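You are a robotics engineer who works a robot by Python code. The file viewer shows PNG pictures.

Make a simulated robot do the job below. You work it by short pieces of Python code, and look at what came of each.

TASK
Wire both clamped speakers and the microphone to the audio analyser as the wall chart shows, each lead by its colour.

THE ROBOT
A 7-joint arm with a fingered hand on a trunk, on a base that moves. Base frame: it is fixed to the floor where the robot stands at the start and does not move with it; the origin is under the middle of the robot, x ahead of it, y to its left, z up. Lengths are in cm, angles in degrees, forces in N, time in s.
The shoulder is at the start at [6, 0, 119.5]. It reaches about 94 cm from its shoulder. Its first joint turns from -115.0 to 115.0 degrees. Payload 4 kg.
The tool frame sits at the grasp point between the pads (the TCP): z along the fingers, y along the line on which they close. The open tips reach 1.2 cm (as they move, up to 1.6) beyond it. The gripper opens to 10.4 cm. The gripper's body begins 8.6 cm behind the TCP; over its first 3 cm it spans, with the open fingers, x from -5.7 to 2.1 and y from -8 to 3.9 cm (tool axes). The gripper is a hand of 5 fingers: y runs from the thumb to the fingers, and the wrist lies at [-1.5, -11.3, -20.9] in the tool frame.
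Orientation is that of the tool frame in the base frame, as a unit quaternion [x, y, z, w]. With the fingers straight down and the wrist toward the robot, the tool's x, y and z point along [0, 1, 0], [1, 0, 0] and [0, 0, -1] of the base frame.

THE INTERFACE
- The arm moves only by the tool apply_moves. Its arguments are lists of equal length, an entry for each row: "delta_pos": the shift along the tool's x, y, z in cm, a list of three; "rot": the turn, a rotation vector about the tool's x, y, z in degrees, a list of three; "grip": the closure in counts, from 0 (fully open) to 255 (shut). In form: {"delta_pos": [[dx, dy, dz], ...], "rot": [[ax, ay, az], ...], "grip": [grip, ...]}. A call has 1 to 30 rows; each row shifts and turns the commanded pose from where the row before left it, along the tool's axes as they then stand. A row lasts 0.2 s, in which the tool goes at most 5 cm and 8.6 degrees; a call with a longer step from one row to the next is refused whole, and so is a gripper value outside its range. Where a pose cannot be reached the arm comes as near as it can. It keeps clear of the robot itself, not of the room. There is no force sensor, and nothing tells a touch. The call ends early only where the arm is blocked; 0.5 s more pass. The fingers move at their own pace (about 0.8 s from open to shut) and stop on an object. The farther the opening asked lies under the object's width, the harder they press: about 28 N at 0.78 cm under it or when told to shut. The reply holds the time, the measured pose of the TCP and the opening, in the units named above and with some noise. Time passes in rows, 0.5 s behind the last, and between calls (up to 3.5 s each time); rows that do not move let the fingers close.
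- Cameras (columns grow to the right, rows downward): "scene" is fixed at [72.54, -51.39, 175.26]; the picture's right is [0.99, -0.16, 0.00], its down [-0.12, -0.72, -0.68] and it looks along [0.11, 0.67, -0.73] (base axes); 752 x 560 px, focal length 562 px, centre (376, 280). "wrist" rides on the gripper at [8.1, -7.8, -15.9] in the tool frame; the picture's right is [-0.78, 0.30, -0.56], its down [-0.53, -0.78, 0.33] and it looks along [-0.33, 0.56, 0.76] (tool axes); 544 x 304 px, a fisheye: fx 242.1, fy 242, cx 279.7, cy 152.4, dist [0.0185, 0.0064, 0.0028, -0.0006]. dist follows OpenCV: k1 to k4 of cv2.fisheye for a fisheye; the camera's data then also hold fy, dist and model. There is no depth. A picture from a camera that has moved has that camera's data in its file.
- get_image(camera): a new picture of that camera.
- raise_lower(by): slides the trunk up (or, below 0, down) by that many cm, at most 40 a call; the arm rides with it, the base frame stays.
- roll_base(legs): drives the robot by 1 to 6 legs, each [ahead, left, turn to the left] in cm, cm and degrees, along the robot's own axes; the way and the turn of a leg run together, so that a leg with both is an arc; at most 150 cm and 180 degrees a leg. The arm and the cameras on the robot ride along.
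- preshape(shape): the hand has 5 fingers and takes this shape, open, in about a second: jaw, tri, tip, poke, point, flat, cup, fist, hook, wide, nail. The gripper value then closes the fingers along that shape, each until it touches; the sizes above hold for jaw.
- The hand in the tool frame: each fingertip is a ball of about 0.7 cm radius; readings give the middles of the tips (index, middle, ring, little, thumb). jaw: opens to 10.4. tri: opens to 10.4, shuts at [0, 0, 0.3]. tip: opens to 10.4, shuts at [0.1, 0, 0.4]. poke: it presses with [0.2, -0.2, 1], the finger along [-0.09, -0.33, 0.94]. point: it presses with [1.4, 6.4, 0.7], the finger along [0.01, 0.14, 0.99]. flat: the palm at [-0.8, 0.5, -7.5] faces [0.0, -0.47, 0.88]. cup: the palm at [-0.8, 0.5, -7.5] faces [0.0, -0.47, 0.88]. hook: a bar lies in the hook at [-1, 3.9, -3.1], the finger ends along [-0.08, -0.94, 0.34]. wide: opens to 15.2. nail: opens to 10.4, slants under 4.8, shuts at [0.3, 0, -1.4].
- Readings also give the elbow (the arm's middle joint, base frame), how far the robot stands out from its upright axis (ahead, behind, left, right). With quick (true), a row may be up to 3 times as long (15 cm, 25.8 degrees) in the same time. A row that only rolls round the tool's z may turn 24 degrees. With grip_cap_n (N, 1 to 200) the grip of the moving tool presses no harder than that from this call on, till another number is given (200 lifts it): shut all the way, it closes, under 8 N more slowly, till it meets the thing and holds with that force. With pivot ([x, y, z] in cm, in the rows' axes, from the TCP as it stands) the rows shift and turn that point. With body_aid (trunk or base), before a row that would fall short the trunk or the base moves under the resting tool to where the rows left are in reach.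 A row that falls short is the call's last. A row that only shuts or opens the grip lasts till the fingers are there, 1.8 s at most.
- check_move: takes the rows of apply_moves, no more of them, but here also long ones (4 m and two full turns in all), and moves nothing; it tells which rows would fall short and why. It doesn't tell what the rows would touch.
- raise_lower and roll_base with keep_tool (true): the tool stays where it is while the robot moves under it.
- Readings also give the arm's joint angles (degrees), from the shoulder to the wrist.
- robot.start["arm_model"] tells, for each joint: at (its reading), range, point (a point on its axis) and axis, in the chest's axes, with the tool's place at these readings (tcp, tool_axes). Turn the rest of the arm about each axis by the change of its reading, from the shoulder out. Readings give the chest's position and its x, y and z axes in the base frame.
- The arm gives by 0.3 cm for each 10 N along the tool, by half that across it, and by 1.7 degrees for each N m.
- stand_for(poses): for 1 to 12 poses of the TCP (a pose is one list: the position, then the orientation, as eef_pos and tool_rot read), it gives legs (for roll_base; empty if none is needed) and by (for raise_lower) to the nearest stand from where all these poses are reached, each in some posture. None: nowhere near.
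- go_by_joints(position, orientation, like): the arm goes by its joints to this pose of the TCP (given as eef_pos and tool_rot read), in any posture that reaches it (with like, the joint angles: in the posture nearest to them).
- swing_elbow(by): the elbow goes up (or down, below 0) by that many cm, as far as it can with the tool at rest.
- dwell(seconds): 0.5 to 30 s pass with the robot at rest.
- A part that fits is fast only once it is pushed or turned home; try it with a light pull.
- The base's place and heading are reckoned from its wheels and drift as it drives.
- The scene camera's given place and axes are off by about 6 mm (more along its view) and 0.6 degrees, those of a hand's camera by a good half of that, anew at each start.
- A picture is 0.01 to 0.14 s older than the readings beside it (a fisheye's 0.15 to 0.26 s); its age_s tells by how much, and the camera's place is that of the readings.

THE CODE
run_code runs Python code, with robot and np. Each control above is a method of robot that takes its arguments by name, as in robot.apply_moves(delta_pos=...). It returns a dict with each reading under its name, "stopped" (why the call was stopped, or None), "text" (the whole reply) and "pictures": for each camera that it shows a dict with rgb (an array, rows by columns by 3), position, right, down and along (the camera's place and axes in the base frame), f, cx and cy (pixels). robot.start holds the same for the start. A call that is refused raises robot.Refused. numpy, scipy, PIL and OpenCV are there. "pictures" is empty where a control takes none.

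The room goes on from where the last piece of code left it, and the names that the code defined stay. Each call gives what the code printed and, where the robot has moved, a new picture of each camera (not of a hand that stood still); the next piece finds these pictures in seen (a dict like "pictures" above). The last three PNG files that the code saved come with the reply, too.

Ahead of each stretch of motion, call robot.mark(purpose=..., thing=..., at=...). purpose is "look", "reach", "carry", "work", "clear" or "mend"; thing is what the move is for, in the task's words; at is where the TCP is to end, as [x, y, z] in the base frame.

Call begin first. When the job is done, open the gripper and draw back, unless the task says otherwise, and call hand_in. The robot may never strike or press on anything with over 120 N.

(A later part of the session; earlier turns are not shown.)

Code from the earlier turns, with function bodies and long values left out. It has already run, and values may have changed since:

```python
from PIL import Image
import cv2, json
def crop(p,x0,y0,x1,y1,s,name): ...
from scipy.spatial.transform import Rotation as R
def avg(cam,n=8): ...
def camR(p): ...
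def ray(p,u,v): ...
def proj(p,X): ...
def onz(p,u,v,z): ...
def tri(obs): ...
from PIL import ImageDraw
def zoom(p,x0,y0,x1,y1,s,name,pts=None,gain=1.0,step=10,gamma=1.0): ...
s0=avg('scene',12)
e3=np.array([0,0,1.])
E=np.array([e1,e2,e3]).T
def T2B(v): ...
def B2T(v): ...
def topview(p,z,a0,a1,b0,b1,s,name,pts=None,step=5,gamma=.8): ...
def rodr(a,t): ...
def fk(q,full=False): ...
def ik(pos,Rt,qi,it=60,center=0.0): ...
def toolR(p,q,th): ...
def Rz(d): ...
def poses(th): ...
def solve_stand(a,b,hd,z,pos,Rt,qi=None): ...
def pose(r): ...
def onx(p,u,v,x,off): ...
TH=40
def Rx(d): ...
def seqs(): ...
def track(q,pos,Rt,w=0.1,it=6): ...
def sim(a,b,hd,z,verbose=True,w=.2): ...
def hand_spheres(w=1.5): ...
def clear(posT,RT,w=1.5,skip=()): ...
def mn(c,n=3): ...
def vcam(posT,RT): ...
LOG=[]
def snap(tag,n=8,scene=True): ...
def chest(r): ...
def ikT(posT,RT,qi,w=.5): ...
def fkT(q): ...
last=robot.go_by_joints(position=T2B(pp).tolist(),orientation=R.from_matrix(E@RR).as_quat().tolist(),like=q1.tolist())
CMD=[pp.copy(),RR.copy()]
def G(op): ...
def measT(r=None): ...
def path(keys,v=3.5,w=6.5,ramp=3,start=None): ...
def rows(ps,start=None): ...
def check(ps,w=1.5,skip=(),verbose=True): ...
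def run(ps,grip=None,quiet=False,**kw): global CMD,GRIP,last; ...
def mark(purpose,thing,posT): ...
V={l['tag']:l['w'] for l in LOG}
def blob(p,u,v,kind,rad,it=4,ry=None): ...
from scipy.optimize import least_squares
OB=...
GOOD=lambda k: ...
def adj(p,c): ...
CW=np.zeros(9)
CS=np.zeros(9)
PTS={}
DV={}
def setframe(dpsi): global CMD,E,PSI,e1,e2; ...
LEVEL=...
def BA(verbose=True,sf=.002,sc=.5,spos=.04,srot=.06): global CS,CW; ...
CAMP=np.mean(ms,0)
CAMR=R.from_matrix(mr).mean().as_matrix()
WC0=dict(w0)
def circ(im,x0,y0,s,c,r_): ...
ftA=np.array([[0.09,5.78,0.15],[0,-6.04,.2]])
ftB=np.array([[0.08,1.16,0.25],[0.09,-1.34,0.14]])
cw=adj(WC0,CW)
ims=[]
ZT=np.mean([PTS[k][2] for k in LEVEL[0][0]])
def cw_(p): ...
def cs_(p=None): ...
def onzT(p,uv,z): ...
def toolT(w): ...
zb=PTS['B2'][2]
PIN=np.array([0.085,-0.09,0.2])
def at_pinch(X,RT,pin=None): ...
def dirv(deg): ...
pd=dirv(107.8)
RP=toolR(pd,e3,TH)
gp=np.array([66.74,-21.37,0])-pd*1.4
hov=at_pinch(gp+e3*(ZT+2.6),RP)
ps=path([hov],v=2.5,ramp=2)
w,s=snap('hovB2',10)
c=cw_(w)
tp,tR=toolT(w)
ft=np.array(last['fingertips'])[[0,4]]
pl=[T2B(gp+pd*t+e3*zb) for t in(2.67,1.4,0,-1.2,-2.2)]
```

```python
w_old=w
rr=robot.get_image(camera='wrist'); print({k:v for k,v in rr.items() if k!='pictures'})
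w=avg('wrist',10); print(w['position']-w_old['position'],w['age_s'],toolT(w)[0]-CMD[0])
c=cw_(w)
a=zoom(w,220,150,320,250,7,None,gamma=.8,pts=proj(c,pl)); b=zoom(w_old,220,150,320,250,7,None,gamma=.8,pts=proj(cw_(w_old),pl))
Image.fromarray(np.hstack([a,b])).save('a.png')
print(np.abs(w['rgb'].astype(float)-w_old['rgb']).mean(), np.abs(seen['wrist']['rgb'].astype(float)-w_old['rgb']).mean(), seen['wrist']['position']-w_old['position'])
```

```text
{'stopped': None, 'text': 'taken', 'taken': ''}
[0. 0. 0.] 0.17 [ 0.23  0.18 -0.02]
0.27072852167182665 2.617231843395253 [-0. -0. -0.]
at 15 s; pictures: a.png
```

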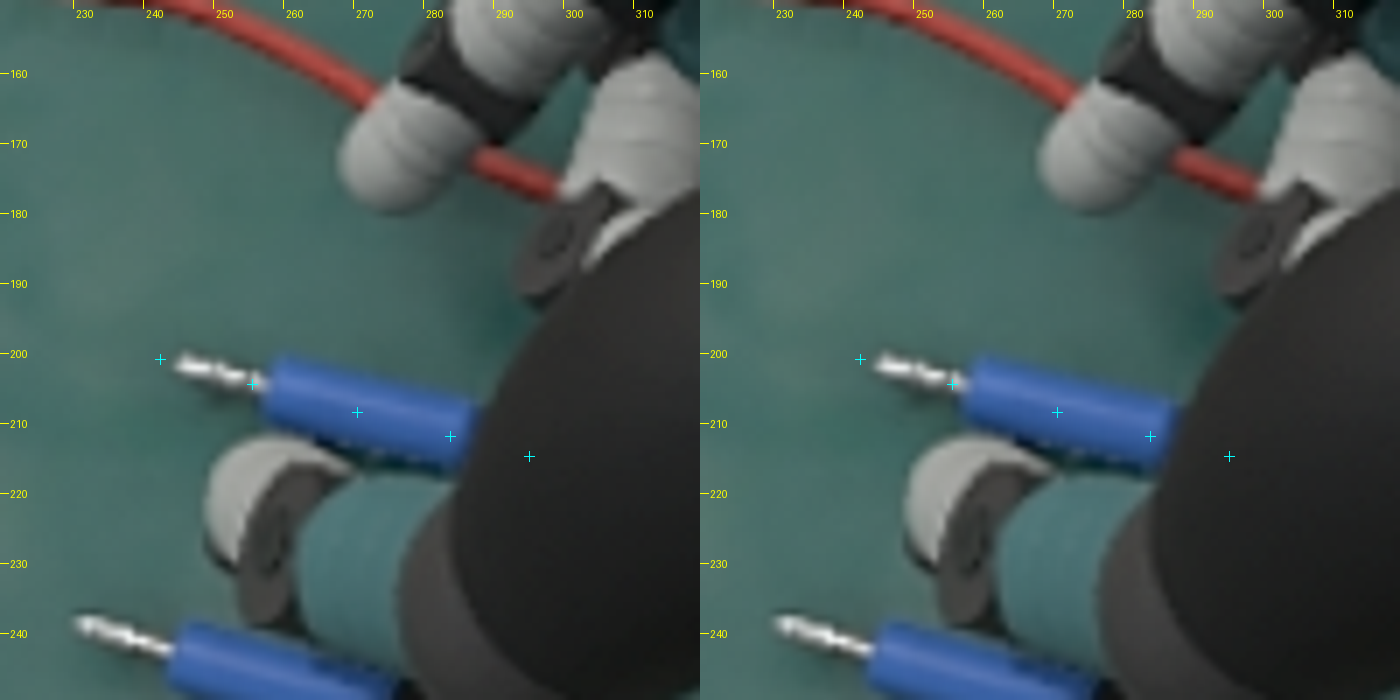

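```python
def mosaic(p,c,names,h=9,s=12,name='a.png',cols=6,gamma=.8):
    tiles=[];out={}
    for k in names:
        u,v=proj(c,T2B(PTS[k]))
        if not(3<u<p['rgb'].shape[1]-3 and 3<v<p['rgb'].shape[0]-3): continue
        Mx=np.array([[1/s,0,u-h+.5/s],[0,1/s,v-h+.5/s]])
        t=cv2.warpAffine(p['rgb'],Mx,(2*h*s,2*h*s),flags=cv2.INTER_CUBIC|cv2.WARP_INVERSE_MAP)
        t=Image.fromarray((255*(t/255.)**gamma).astype(np.uint8)); d=ImageDraw.Draw(t); m=h*s
        for a,b in[(-9,-3),(3,9)]: d.line([m+a,m,m+b,m],fill='cyan'); d.line([m,m+a,m,m+b],fill='cyan')
        d.text((2,2),'%s %.1f %.1f'%(k,u,v),fill='yellow'); d.rectangle([0,0,2*m-1,2*m-1],outline='black'); tiles.append(np.array(t)); out[k]=(u,v)
    while len(tiles)%cols: tiles.append(np.zeros_like(tiles[0]))
    Image.fromarray(np.vstack([np.hstack(tiles[i:i+cols]) for i in range(0,len(tiles),cols)])).save(name); return out
o=mosaic(w,c,list(PTS))
for k in('mic','ref'): print(k,o[k],blob(w,*o[k],'dark',5.5 if k=='mic' else 3))
```

```text
mic (np.float64(473.26493196194406), np.float64(122.38144304295007)) (476.1, 122.27)
ref (np.float64(326.4567010986787), np.float64(56.22833637196375)) (328.44, 55.93)
at 15 s; pictures: a.png
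```

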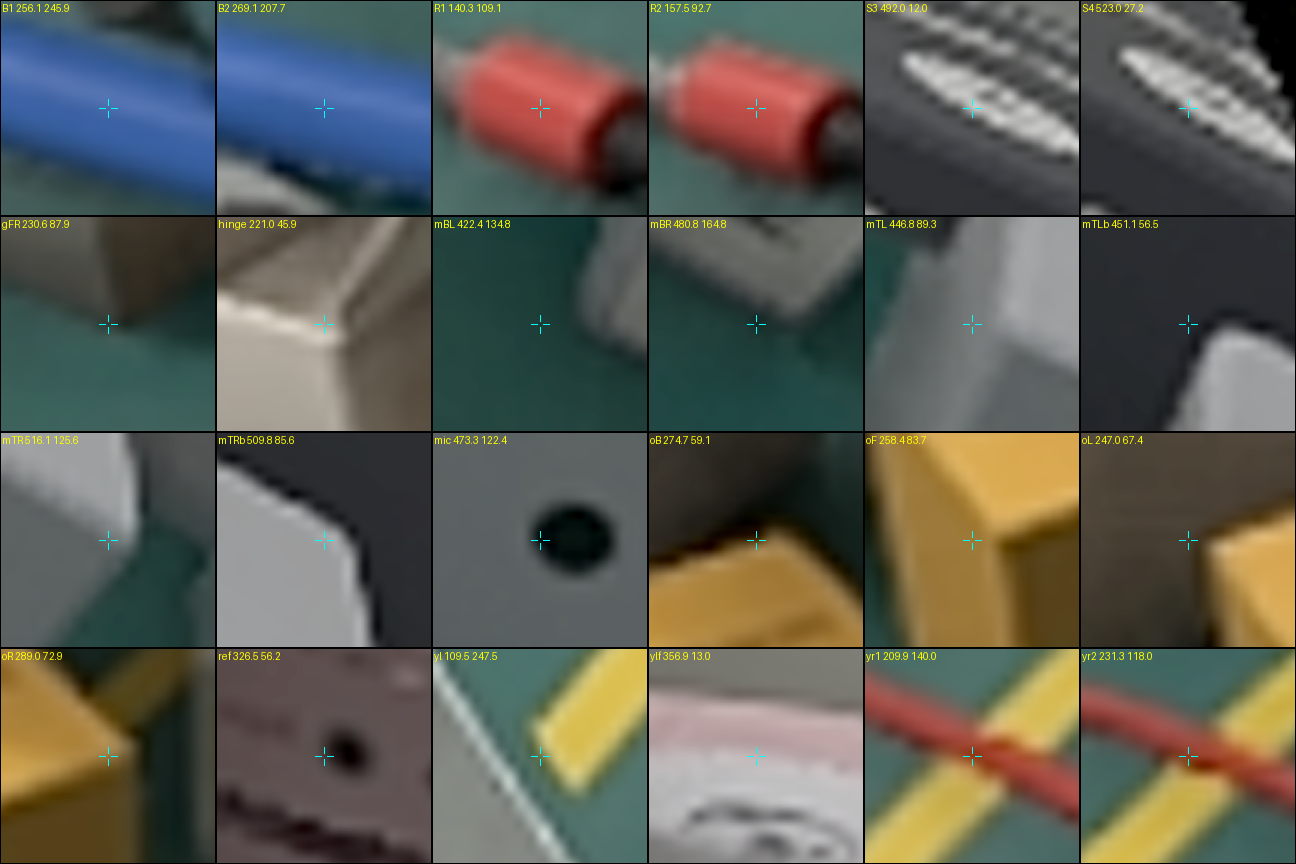

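```python
fr=[robot.get_image(camera='wrist')['pictures']['wrist'] for i in range(3)]
g=lambda p:p['rgb'].astype(float)
print([np.abs(g(fr[0])-g(f)).mean() for f in fr[1:]],np.abs(g(fr[0])-g(w)).mean(),np.abs(g(seen['wrist'])-g(w)).mean(),np.abs(g(last['pictures']['wrist'])-g(w)).mean() if last['pictures'] else None)
print([(f['age_s']) for f in fr],seen['wrist']['age_s'],{k:(v['age_s'],v['position']) for k,v in last['pictures'].items()})
for p_ in fr+[seen['wrist'],w,w_old]+([last['pictures']['wrist']] if last['pictures'] else []): print(blob(p_,476,122.3,'dark',5.5),p_['position'])
print(last['text'])
d=np.clip(128+5*(g(seen['wrist'])-g(w)),0,255).astype(np.uint8); Image.fromarray(d).resize((1088,608)).save('a.png')
for l in LOG[1:]:
    p_,R_=pose(l['r']); tp,tR=toolT(l['w']); print(l['tag'],T2B(tp)-p_,np.degrees(R.from_matrix(E@tR@R_.T).as_rotvec()))
    q=np.array(l['r']['joint angles']); o,C=chest(l['r']); a,b=fk(q); print('   fk',C@a+o-p_,C@a+o-T2B(tp))
```

```text
[np.float64(0.7990276702786377), np.float64(1.0797253934468525)] 1.0562637061403508 2.632062693498452 None
[0.17, 0.17, 0.17] 0.17 {}
(476.1, 122.27) [ 67.21   8.9  105.33]
(476.09, 122.27) [ 67.21   8.9  105.33]
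(476.1, 122.27) [ 67.21   8.9  105.33]
(476.11, 122.28) [ 67.21   8.9  105.33]
(476.1, 122.27) [ 67.21   8.9  105.33]
(476.1, 122.27) [ 67.21   8.9  105.33]
t: 14.9
eef_pos: [68.97, 17.47, 87.88]
tool_rot: [0.317, 0.884, 0.115, -0.323]
opening: 2.96
shape: tip
fingertips: [[0.02, 2.25, 0.4], [-0.89, -0.4, -4.69], [-2.45, -0.72, -5.48], [-3.49, -0.86, -6.16], [-0.02, -2.47, 0.26]]
joint angles: [33.5, 76.6, 10.7, 105.3, -100.1, -41.9, 54.5]
elbow: [72.95, -7.07, 137.46]
joints allow a turn about the tool's z of: [250.0, -290.0]
trunk travel left (down, up): [-87.5, 11.5]
robot x, y, heading: [34.08, -2.26, 21.9]
stands out: [47.2, 27.6, 27.6, 27.6]
chest position: [34.27, -2.43, 129.34]
chest axes: [[0.928, 0.3725, -0.0015], [-0.3725, 0.928, 0.0001], [0.0015, 0.0005, 1.0]]
stand [0.13 0.02 0.03] [0.03 0.07 0.08]
   fk [-0.    0.02 -0.01] [-0.13  0.   -0.05]
wp1 [-0.11  0.03 -0.1 ] [ 0.03 -0.11 -0.07]
   fk [-0.22 -0.07  0.12] [-0.12 -0.1   0.22]
wp2 [0.02 0.12 0.  ] [ 0.02 -0.04  0.01]
   fk [-0.05 -0.14  0.1 ] [-0.06 -0.26  0.09]
hovB2 [0.09 0.05 0.06] [-0.   -0.15  0.  ]
   fk [ 0.03 -0.1   0.15] [-0.06 -0.16  0.09]
at 15 s; pictures: a.png
```

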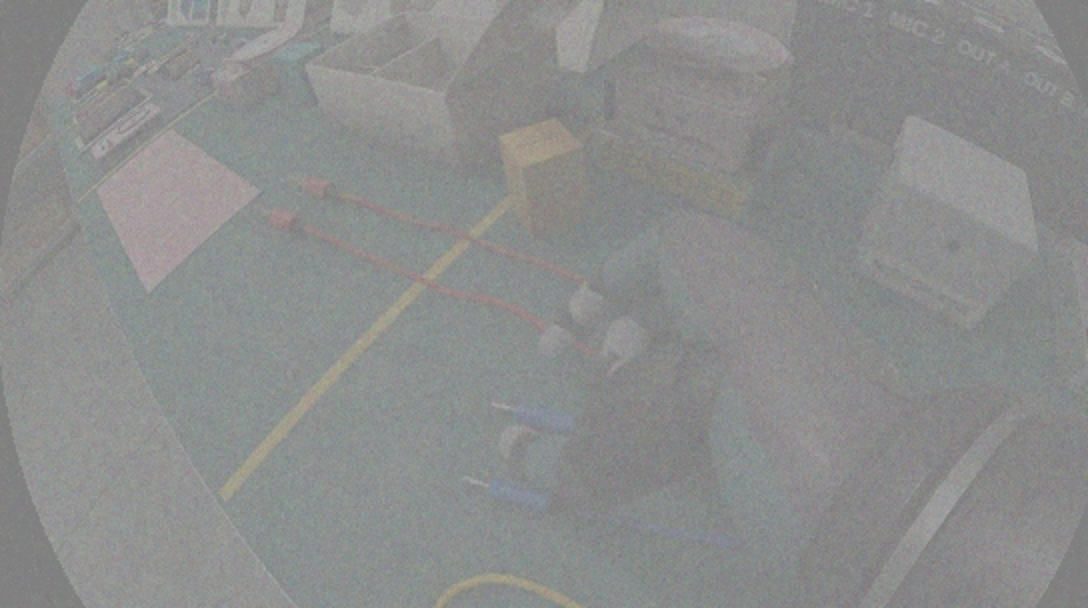

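```python
o=mosaic(w,c,list(PTS),name='m.png')
d={'S3':(1.75,-.4),'gFR':(1.2,.2),'hinge':(1.4,.8),'mBR':(3,-.3),'mTL':(2.4,.7),'mTLb':(2.25,0),'mTR':(2.5,.25),'mTRb':(2.2,-.6),'oB':(1.8,-1.3),'oF':(2.3,.25),'oL':(1.6,.25),'oR':(2.4,-.7),'yl':(1.1,.4),'yr1':(1.9,.1),'yr2':(1.7,.1)}
OB['hovB2']={k:(o[k][0]+v[0],o[k][1]+v[1]) for k,v in d.items()}; OB['hovB2'].update(mic=(476.1,122.27),ref=(328.44,55.93),B2=(271.3,208.2))
BA(verbose='g',spos=.12,srot=.15)
ZT=np.mean([PTS[k][2] for k in LEVEL[0][0]]); print(ZT,PTS['B2'])
def vc(v): return adj(adj(V[v],DV[v]),CW)
def vtool(v): return toolT(adj(V[v],DV[v]))
for v in OB:
    if v!='scene': print(v,vtool(v)[0]-toolT(V[v])[0])
tp,tR=vtool('hovB2'); print(tp-CMD[0],np.degrees(R.from_matrix(tR@CMD[1].T).as_rotvec()))
c=vc('hovB2'); X=np.array([onzT(c,q,PTS['B2'][2]) for q in[(244.2,201),(257.3,204.7),(285.5,211.7)]]); print(X,np.linalg.norm(np.diff(X,axis=0),axis=1))
print('tips',tp+ft@tR.T)
```

```text
cost 106.11988689468839 210
CW [ 0.4   0.17  0.17 -0.29  0.26 -0.   -0.   -0.11  0.03] f% -0.07592021886683063 [0.05 0.07 0.16 0.15 0.15 0.17]
CS [-0.34 -0.39  0.08  0.46 -0.5  -0.49  0.    0.03  0.05] f% 0.046935891570128375
scene rms 0.22 None []
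stand rms 0.28 [ 0.    0.05  0.03 -0.08  0.01  0.06] [('mTL', [0.3, 1.2])]
wp1 rms 0.23 [ 0.09 -0.02  0.06  0.05  0.04 -0.02] [('aTRf', [-0.7, -0.6])]
wp2 rms 0.21 [-0.01 -0.04 -0.07 -0.03  0.07 -0.05] []
hovB2 rms 0.2 [-0.1  -0.03  0.06  0.03 -0.12  0.02] []
S1 [100.69 -26.63  97.61] [0.19 0.14 0.19]
S2 [100.67 -31.63  97.61] [0.18 0.13 0.19]
S3 [100.65 -36.63  97.61] [0.18 0.13 0.19]
S4 [100.63 -41.63  97.61] [0.18 0.13 0.19]
S5 [100.61 -46.63  97.61] [0.18 0.14 0.19]
mic [ 83.53 -36.56  90.19] [0.14 0.09 0.2 ]
ref [ 83.56 -19.15  90.78] [0.16 0.12 0.2 ]
tst [ 83.44 -52.11  90.77] [0.14 0.11 0.2 ]
85.34348559507879 [ 67.18 -22.58  85.72]
stand [-0.05 -0.04 -0.04]
wp1 [ 0.07 -0.11 -0.02]
wp2 [-0.01 -0.03  0.08]
hovB2 [-0.03  0.16 -0.01]
[ 0.2   0.34 -0.04] [0.11 0.03 0.03]
[[ 66.39 -20.15  85.72]
 [ 66.77 -21.35  85.72]
 [ 67.59 -23.8   85.72]] [1.26 2.58]
tips [[ 69.57 -21.57  87.63]
 [ 65.11 -23.13  87.71]]
at 15 s; pictures: m.png
```

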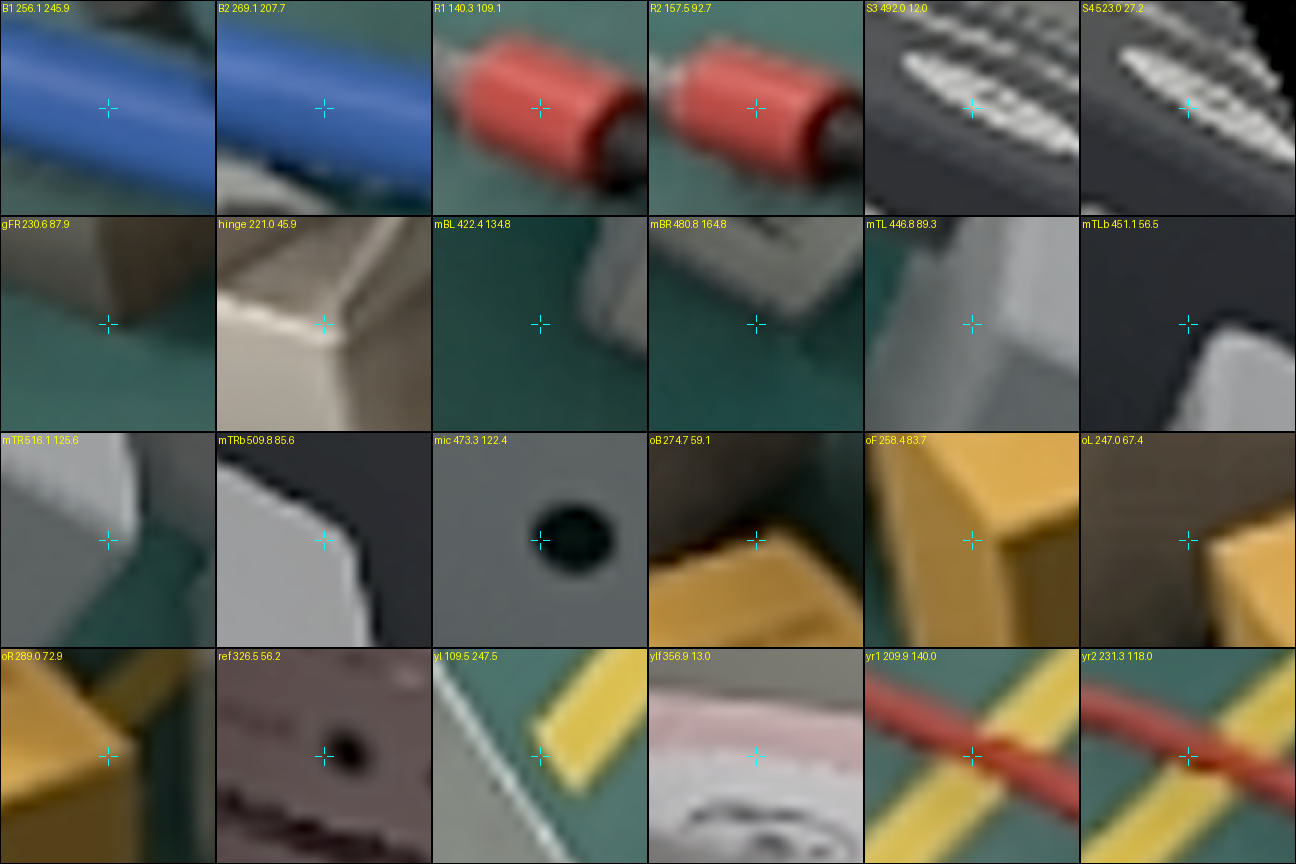

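```python
ZT=85.3
PIN=np.array([0.05,-0.1,0.28])
OFF=np.array([.15,.2,0])
def hold(n): return [(CMD[0].copy(),CMD[1].copy())]*n
def settle(ps,n=2): return list(ps)+[ps[-1]]*n
gp=np.array([66.77,-21.35,0])-pd*1.4
tg=at_pinch(gp+e3*(ZT+.65)-OFF,RP)
ps=settle(path([tg],v=.7,ramp=2),2)
run(ps,203)
w,s=snap('dnB2',4)
c=cw_(w); tp,tR=toolT(w); print(tp-CMD[0]); ft=np.array(last['fingertips'])[[0,4]]; print(tp+ft@tR.T,gp)
zoom(w,220,150,320,250,10,'a.png',gamma=.8,pts=proj(c,pl))
```

```text
t 16.2 at [ 67.23 -23.06  86.25] err [ 0.02 -0.    0.12] [ 0.08  0.11 -0.02] open 2.0 tips [-0.02, 1.68, 0.36] [0.11, -1.96, 0.25] q [33.4, 79.3, 9.9, 102.9, -100.3, -42.3, 54.0] trunk [34.26, -2.46, 129.34]
[ 0.05 -0.05  0.07]
[[ 68.79 -22.39  85.91]
 [ 65.32 -23.48  86.09]] [ 67.2  -22.68   0.  ]
at 16 s; pictures: scene, wrist, a.png
```

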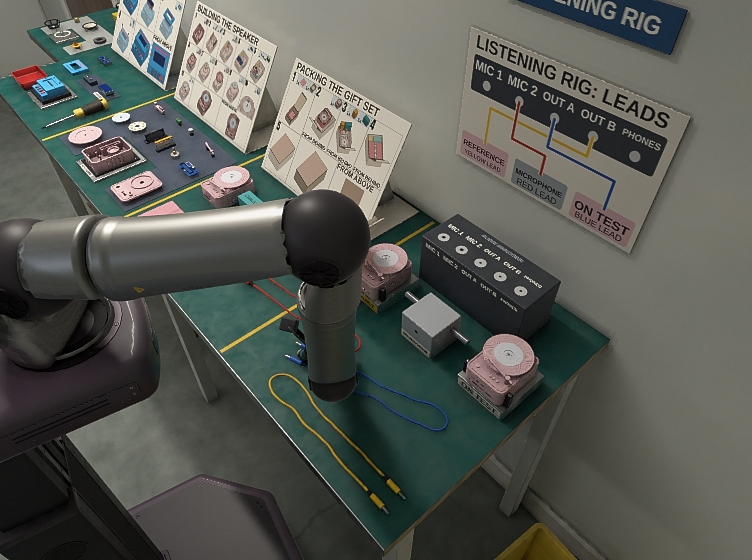

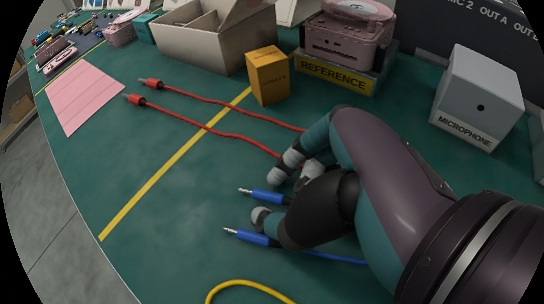

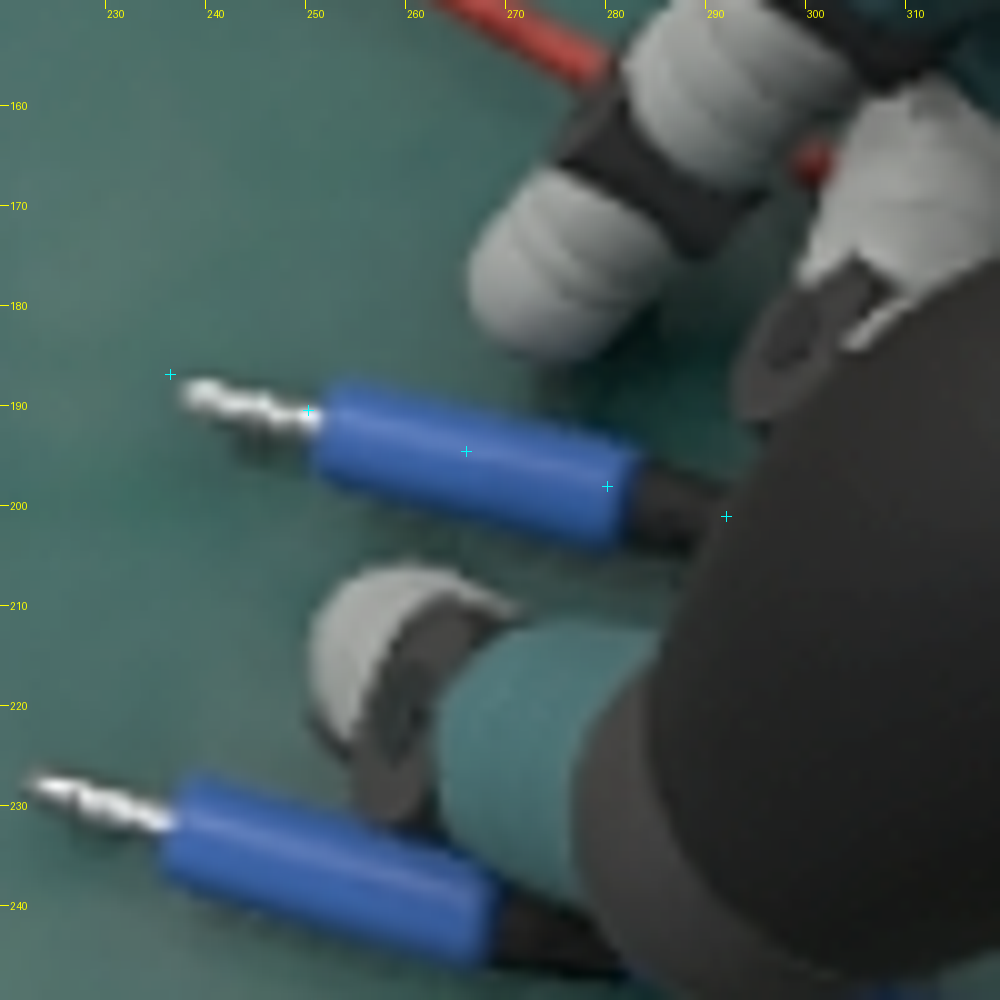

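```python
run(hold(2),255,grip_cap_n=12)
w,s=snap('grB2',4)
c=cw_(w); tp,tR=toolT(w); print(tp-CMD[0]); ft=np.array(last['fingertips'])[[0,4]]; print(tp+ft@tR.T,gp)
zoom(w,220,150,320,250,10,'a.png',gamma=.8,pts=proj(c,pl))
```

```text
t 17.4 at [ 67.17 -22.99  86.29] err [-0.04  0.07  0.16] [ 0.08  0.11 -0.02] open 0.08 tips [0.17, 0.62, 0.42] [0.14, -0.94, 0.3] q [33.5, 79.4, 10.0, 103.0, -100.3, -42.3, 53.8] trunk [34.25, -2.44, 129.34]
[0.06 0.03 0.08]
[[ 67.73 -22.46  86.  ]
 [ 66.28 -23.04  86.08]] [ 67.2  -22.68   0.  ]
at 17 s; pictures: scene, wrist, a.png
```

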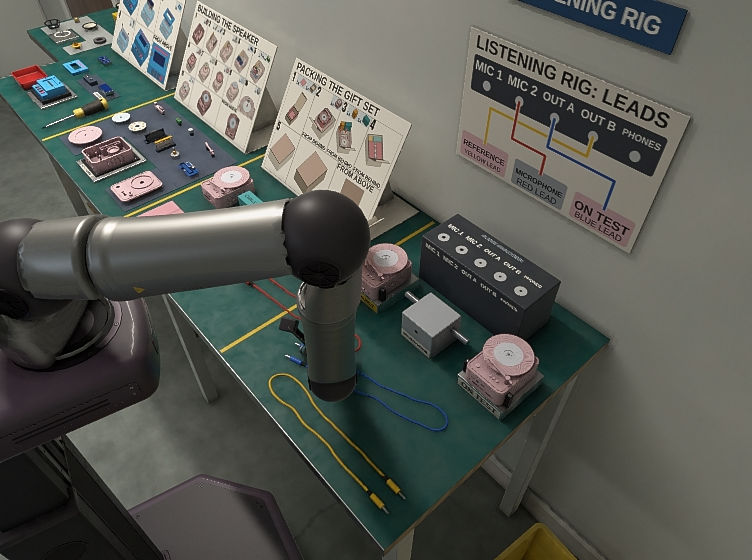

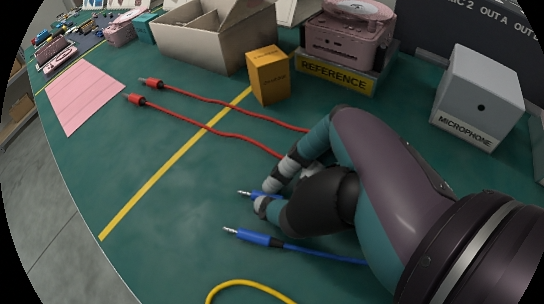

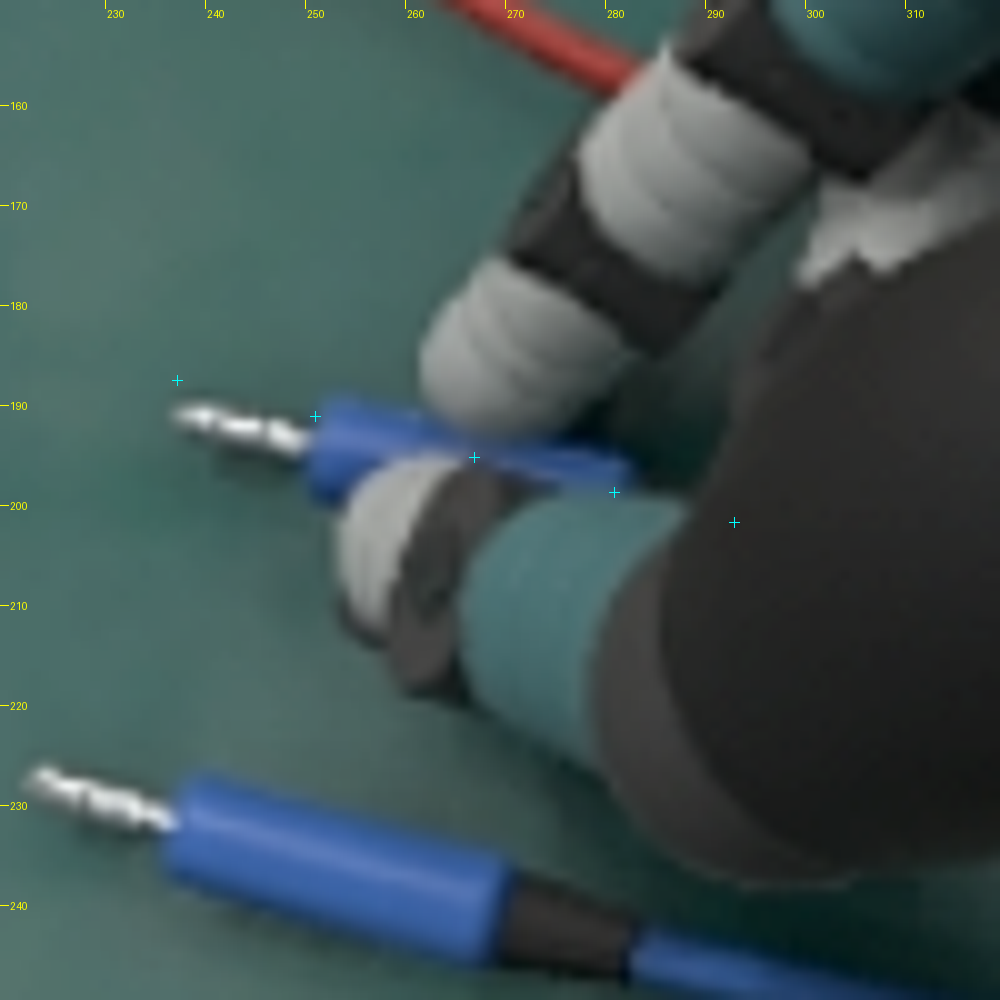

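```python
mark('carry','blue lead plug',CMD[0]+e3*2.4)
ps=settle([(CMD[0]+e3*h,CMD[1]) for h in(.4,1.0,1.8,2.4)],1)
run(ps)
w,s=snap('liftB2',4)
c=cw_(w)
zoom(w,220,150,320,250,10,'a.png',gamma=.8,pts=proj(c,pl))
```

```text
t 19.0 at [ 67.13 -22.88  88.56] err [-0.08  0.18  0.03] [ 0.03 -0.06 -0.04] open 0.01 tips [0.55, 0.2, 0.37] [-0.01, -0.36, 0.22] q [33.4, 75.4, 10.0, 106.2, -100.2, -42.5, 54.8] trunk [34.27, -2.44, 129.34]
at 19 s; pictures: scene, wrist, a.png
```

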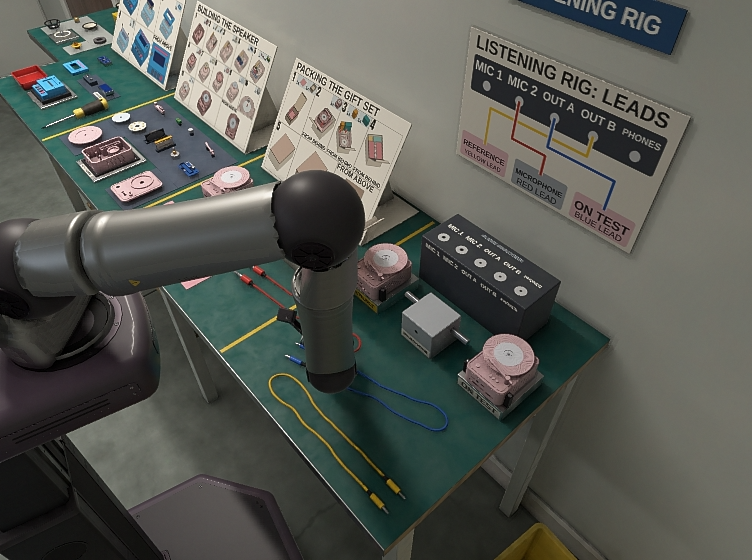

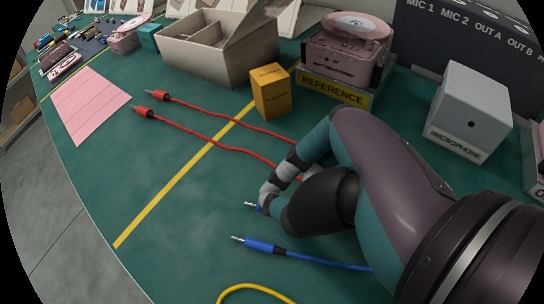

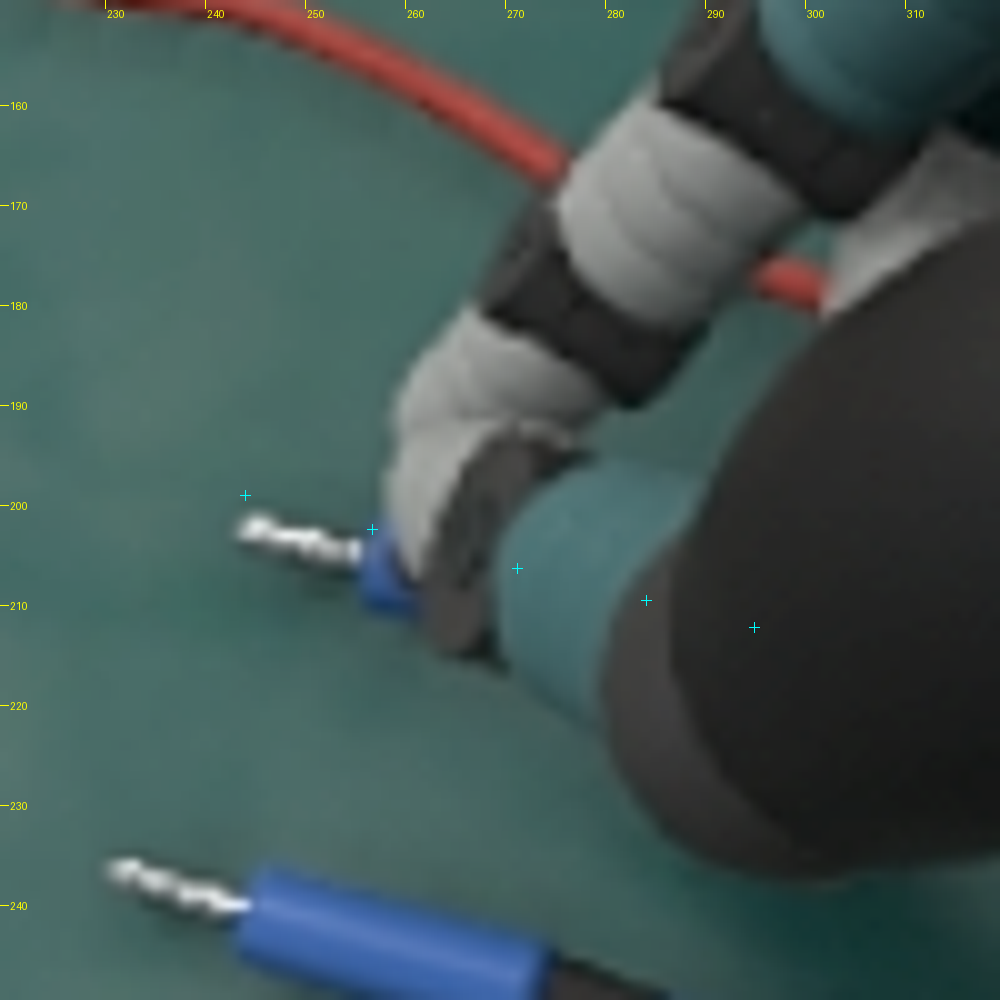

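```python
from scipy.ndimage import map_coordinates
L={l['tag']:l for l in LOG}
def edges(p,c0,r0,a0,a1,n=14):
    a=p['rgb'].astype(float); f=a[...,0]-0.0*a[...,1]; out=[]
    for t in np.radians(np.linspace(a0,a1,n)):
        rs=np.linspace(r0-2.5,r0+2.8,54); v=map_coordinates(f,[c0[1]+rs*np.sin(t),c0[0]+rs*np.cos(t)],order=3)
        gd=np.abs(np.gradient(v)); i=gd.argmax(); m=slice(max(i-7,0),i+8); r_=(gd[m]**2*rs[m]).sum()/(gd[m]**2).sum()
        out.append((c0[0]+r_*np.cos(t),c0[1]+r_*np.sin(t)))
    return np.array(out)
cw=adj(WC0,CW); EO=[]; ims=[]
for tag,arcs in[('stand',((100,215),(125,240))),('wp1',((100,215),(150,240))),('hovB2',((60,210),(170,260))),('dnB2',((100,210),(170,280))),('wp2',((70,150),(215,300)))]:
    ft=np.array(L[tag]['r']['fingertips'])[[0,4]]
    for j in(0,1):
        c0=proj(cw,ft[j]); r0=242*(.66,.76)[j]/np.linalg.norm(ft[j]-cw['position'])
        e=edges(L[tag]['w'],c0,r0,*arcs[j]); EO.append((tag,j,ft[j],e))
        x0,y0=int(c0[0]-14),int(c0[1]-14); ims.append(np.array(zoom(L[tag]['w'],x0,y0,x0+28,y0+28,10,None,pts=e,gamma=.8)))
Image.fromarray(np.vstack([np.hstack(ims[0::2]),np.hstack(ims[1::2])])).save('a.png')
def fe(x):
    c=adj(WC0,np.r_[x[:3],CW[3:]]); r=[]
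    for tag,j,X,e in EO:
        for q in e:
            o_,d_=ray(c,*q); r.append(np.linalg.norm(np.cross(X-o_,d_))-x[3+j])
    return np.array(r)
s_=least_squares(fe,np.r_[CW[:3],.66,.76],loss='soft_l1',f_scale=.03); print(s_.x,CW[:3],np.sqrt(np.diag(np.linalg.inv(s_.jac.T@s_.jac)))*.03)
print(fe(s_.x).reshape(-1,14).round(2))
```

```text
[0.42 0.13 0.14 0.61 0.72] [0.4  0.17 0.17] [0.01 0.01 0.04 0.01 0.01]
[[ 0.06  0.07  0.04  0.04  0.04  0.02  0.02  0.02 -0.13 -0.11 -0.08 -0.07 -0.04 -0.05]
 [ 0.01  0.05  0.03  0.01 -0.01 -0.01 -0.   -0.01 -0.01 -0.02 -0.01 -0.03 -0.02 -0.02]
 [-0.12 -0.    0.01 -0.01 -0.01 -0.01 -0.01 -0.01 -0.01 -0.01 -0.01 -0.05 -0.04 -0.05]
 [ 0.15  0.    0.01  0.02  0.02  0.   -0.   -0.   -0.01 -0.01 -0.01 -0.02 -0.01 -0.01]
 [-0.03 -0.03 -0.    0.01  0.01 -0.01  0.04  0.02  0.03  0.06  0.05  0.03 -0.   -0.01]
 [-0.01 -0.    0.01 -0.02 -0.01  0.03  0.05  0.06  0.06  0.06  0.06  0.06  0.07  0.07]
 [-0.03 -0.02 -0.   -0.01  0.    0.03  0.05  0.06  0.05  0.04  0.05  0.06  0.05  0.05]
 [-0.06 -0.07 -0.06 -0.04 -0.01 -0.02 -0.03 -0.02 -0.   -0.    0.01  0.    0.01  0.02]
 [-0.05 -0.07 -0.02 -0.02 -0.02 -0.02 -0.08 -0.02 -0.01  0.01  0.02  0.01  0.01  0.01]
 [-0.03 -0.03 -0.03 -0.04 -0.03 -0.02 -0.    0.01  0.01  0.02  0.02  0.04  0.02  0.02]]
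at 19 s; pictures: a.png
```

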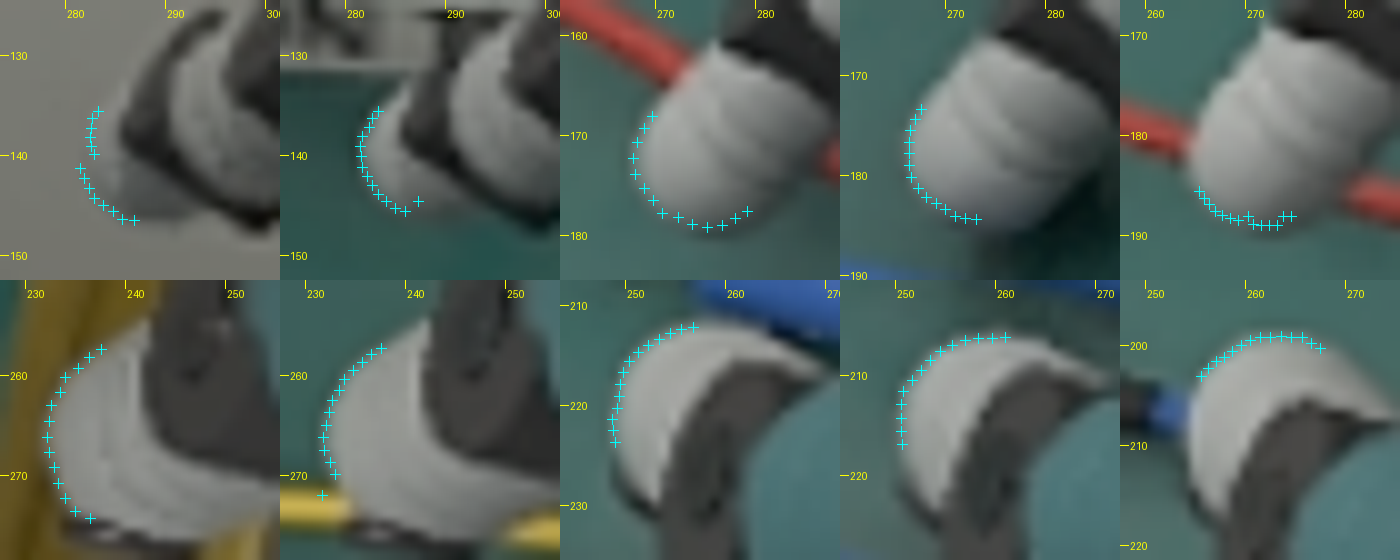

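```python
def gray(p):
    g=p['rgb'].astype(np.float32).mean(2); return g
def lk(va,pb,names,cb=None,h=5):
    ca=vc(va); cb=cb or cw_(pb); A=V[va]['rgb'].astype(np.float32); B=pb['rgb'].astype(np.float32); out={}
    yy,xx=np.mgrid[-h:h+1,-h:h+1].astype(np.float32); wt=np.exp(-(xx**2+yy**2)/(2*(h*.6)**2))[...,None]
    for k in names:
        X=T2B(PTS[k]); ua=np.array(OB[va][k]); ub=proj(cb,X)
        if not(h<ub[0]<544-h and h<ub[1]<304-h): continue
        Ma=camR(ca); dd=ray(ca,*ua)[1]; t1=np.cross(dd,Ma[:,1]); t1/=np.linalg.norm(t1); t2=np.cross(dd,t1)
        Ja=np.array([proj(ca,X+t*.1)-proj(ca,X) for t in(t1,t2)]).T; Jb=np.array([proj(cb,X+t*.1)-proj(cb,X) for t in(t1,t2)]).T; W=Jb@np.linalg.inv(Ja)
        T=cv2.remap(A,(xx+ua[0]).astype(np.float32),(yy+ua[1]).astype(np.float32),cv2.INTER_CUBIC); T=T-(T*wt).sum((0,1))/wt.sum(); T/=np.sqrt((T*T*wt).sum())
        def sc(d):
            I=cv2.remap(B,(W[0,0]*xx+W[0,1]*yy+ub[0]+d[0]).astype(np.float32),(W[1,0]*xx+W[1,1]*yy+ub[1]+d[1]).astype(np.float32),cv2.INTER_CUBIC)
            I=I-(I*wt).sum((0,1))/wt.sum(); return (I*T*wt).sum()/np.sqrt((I*I*wt).sum()+1e-9)
        d=np.zeros(2)
        for st_,n in((1,4),(.25,3),(.0625,3)):
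            cs=[d+st_*np.array([i,j]) for i in range(-n,n+1) for j in range(-n,n+1)]; v=[sc(x) for x in cs]; d=cs[int(np.argmax(v))]
        if max(v)>.93: out[k]=tuple(ub+d)
    return out
def pnp(p,obs,spos=.15,srot=.15,verbose=True):
    ks=list(obs); X=np.array([T2B(PTS[k]) for k in ks]); uv=np.array([obs[k] for k in ks]); sg=np.array([.2 if GOOD(k) else .35 for k in ks])[:,None]
    f=lambda x:np.r_[((proj(adj(adj(p,x),CW),X)-uv)/sg).ravel(),x/np.array([spos]*3+[srot]*3)]
    s=least_squares(f,np.zeros(6),loss='soft_l1',f_scale=2)
    e=proj(adj(adj(p,s.x),CW),X)-uv
    if verbose: print('pnp',len(ks),'rms',np.sqrt((e**2).mean()).round(2),s.x,[(k,q.round(1).tolist()) for k,q in zip(ks,e) if np.linalg.norm(q)>.8])
    return s.x
TOOLOBS=[]
cfit=adj(WC0,np.r_[s_.x[:3],CW[3:]])
for X in list(ftA)+list(ftB): TOOLOBS.append((X,proj(cfit,X),.3))
for tag in('dnB2','grB2','liftB2'):
    V[tag]=L[tag]['w']; ob=lk('hovB2',V[tag],[k for k in OB['hovB2'] if k!='B2']); 
    DV[tag]=pnp(V[tag],ob); tp,tR=vtool(tag); ft=np.array(L[tag]['r']['fingertips'])[[0,4]]; print(tag,tp-toolT(V[tag])[0],tp-measT(L[tag]['r'])[0],(tp+ft@tR.T))
    if tag=='dnB2': OB[tag]=ob
OB['dnB2']['B2']=(266.8,195.6); OB['dnB2']['B1']=(252,236.2)
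BA(verbose='g',spos=.12,srot=.15)
print({k:PTS[k][2].round(2) for k in LEVEL[0][0]+['B1','B2','R2','yr1','yr2']})
tp,tR=vtool('dnB2'); print(tp+np.array(L['dnB2']['r']['fingertips'])@tR.T)
```

```text
pnp 14 rms 0.23 [-0.01 -0.11  0.07  0.12 -0.16  0.05] []
dnB2 [0.1  0.15 0.03] [ 0.12  0.11 -0.01] [[ 68.89 -22.24  85.94]
 [ 65.42 -23.33  86.12]]
pnp 15 rms 0.3 [ 0.01 -0.06  0.08  0.07 -0.17  0.01] [('hinge', [-0.1, -0.8]), ('oB', [0.3, 0.9])]
grB2 [ 0.07  0.1  -0.02] [ 0.16  0.06 -0.09] [[ 67.8  -22.36  85.99]
 [ 66.35 -22.93  86.06]]
pnp 17 rms 0.24 [ 0.04 -0.14  0.08  0.03 -0.07 -0.02] []
liftB2 [0.15 0.08 0.02] [ 0.2   0.02 -0.04] [[ 67.32 -22.16  88.59]
 [ 66.95 -22.84  88.35]]
cost 113.9635104822705 242
CW [ 0.43  0.14  0.15 -0.27  0.23 -0.01 -0.   -0.13 -0.  ] f% -0.04188291642015688 [0.04 0.05 0.07 0.14 0.13 0.12]
CS [-0.28 -0.4   0.08  0.45 -0.52 -0.5   0.    0.04  0.05] f% 0.04587684440908934
scene rms 0.22 None []
stand rms 0.29 [ 0.01  0.06  0.05 -0.1   0.03  0.04] [('mTL', [0.3, 1.2])]
wp1 rms 0.25 [ 0.11 -0.01  0.06  0.04  0.06 -0.03] [('aTRf', [-0.7, -0.6]), ('oB', [-0.5, -0.6])]
wp2 rms 0.21 [ 0.   -0.01 -0.09 -0.03  0.09 -0.07] []
hovB2 rms 0.16 [-0.1  -0.    0.03 -0.   -0.09  0.01] []
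dnB2 rms 0.17 [-0.04 -0.08  0.04  0.09 -0.08  0.05] []
S1 [100.69 -26.66  97.62] [0.15 0.11 0.12]
S2 [100.67 -31.66  97.62] [0.15 0.1  0.12]
S3 [100.66 -36.66  97.63] [0.15 0.1  0.12]
S4 [100.64 -41.66  97.63] [0.15 0.1  0.12]
S5 [100.62 -46.66  97.63] [0.15 0.11 0.12]
mic [ 83.53 -36.6   90.21] [0.1  0.08 0.12]
ref [ 83.56 -19.18  90.79] [0.12 0.1  0.12]
tst [ 83.45 -52.14  90.79] [0.11 0.1  0.12]
{'yl': np.float64(85.36), 'ylf': np.float64(85.36), 'tBR': np.float64(85.35), 'gFR': np.float64(85.34), 'mBL': np.float64(85.37), 'mBR': np.float64(85.45), 'B1': np.float64(85.75), 'B2': np.float64(85.76), 'R2': np.float64(86.04), 'yr1': np.float64(85.17), 'yr2': np.float64(85.28)}
[[ 68.85 -22.27  85.94]
 [ 68.07 -26.63  89.25]
 [ 68.29 -28.35  88.85]
 [ 68.63 -29.65  88.49]
 [ 65.38 -23.35  86.12]]
at 19 s; pictures: none, as the robot has not moved
```

```python
mark('mend','blue lead plug',CMD[0])
last=robot.preshape(shape='nail'); GRIP=0; print(last['fingertips'],last['opening'])
R30=toolR(pd,e3,28)
tg=at_pinch(gp+e3*(ZT+3.0)-OFF*.5,R30,np.array([.3,0,-.8]))
ps=settle(path([tg],v=1,w=4,ramp=2),4)
for a,b in ps: assert min(clear(a,b,1.8).values())>.3, clear(a,b,1.8)
run(ps,200)
print(last['text'])
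w,s=snap('nail1',8)
zoom(w,225,135,345,255,9,'a.png',gamma=.7,pts=proj(adj(WC0,CW),np.array(last['fingertips'])))
zoom(s,270,300,350,380,10,'b.png',gamma=.7)
```

```text
[[-0.07, 5.46, 0.34], [-0.9, -0.36, -4.91], [-2.61, -0.71, -5.68], [-3.6, -0.71, -6.41], [-0.01, -5.55, 0.35]] 9.52
t 22.1 at [ 67.15 -22.53  87.51] err [0.06 0.14 0.06] [ 0.05  0.01 -0.12] open 2.29 tips [0.36, 1.78, -1.36] [0.17, -2.03, -1.58] q [34.7, 73.9, 14.9, 112.8, -81.2, -31.2, 30.1] trunk [34.26, -2.43, 129.35]
t: 22.1
eef_pos: [68.65, 17.43, 87.51]
tool_rot: [0.328, 0.913, 0.082, -0.228]
opening: 2.29
shape: nail
fingertips: [[0.36, 1.78, -1.36], [-0.9, -0.36, -4.73], [-2.49, -0.65, -5.45], [-3.73, -0.82, -6.15], [0.17, -2.03, -1.58]]
joint angles: [34.7, 73.9, 14.9, 112.8, -81.2, -31.2, 30.1]
elbow: [72.17, -7.62, 139.03]
joints allow a turn about the tool's z of: [260.0, -300.0]
trunk travel left (down, up): [-87.5, 11.5]
robot x, y, heading: [34.08, -2.26, 21.9]
stands out: [46.4, 27.6, 27.6, 27.6]
chest position: [34.26, -2.43, 129.35]
chest axes: [[0.928, 0.3725, -0.0015], [-0.3725, 0.928, 0.0001], [0.0014, 0.0005, 1.0]]
at 22 s; pictures: scene, wrist, a.png, b.png
```

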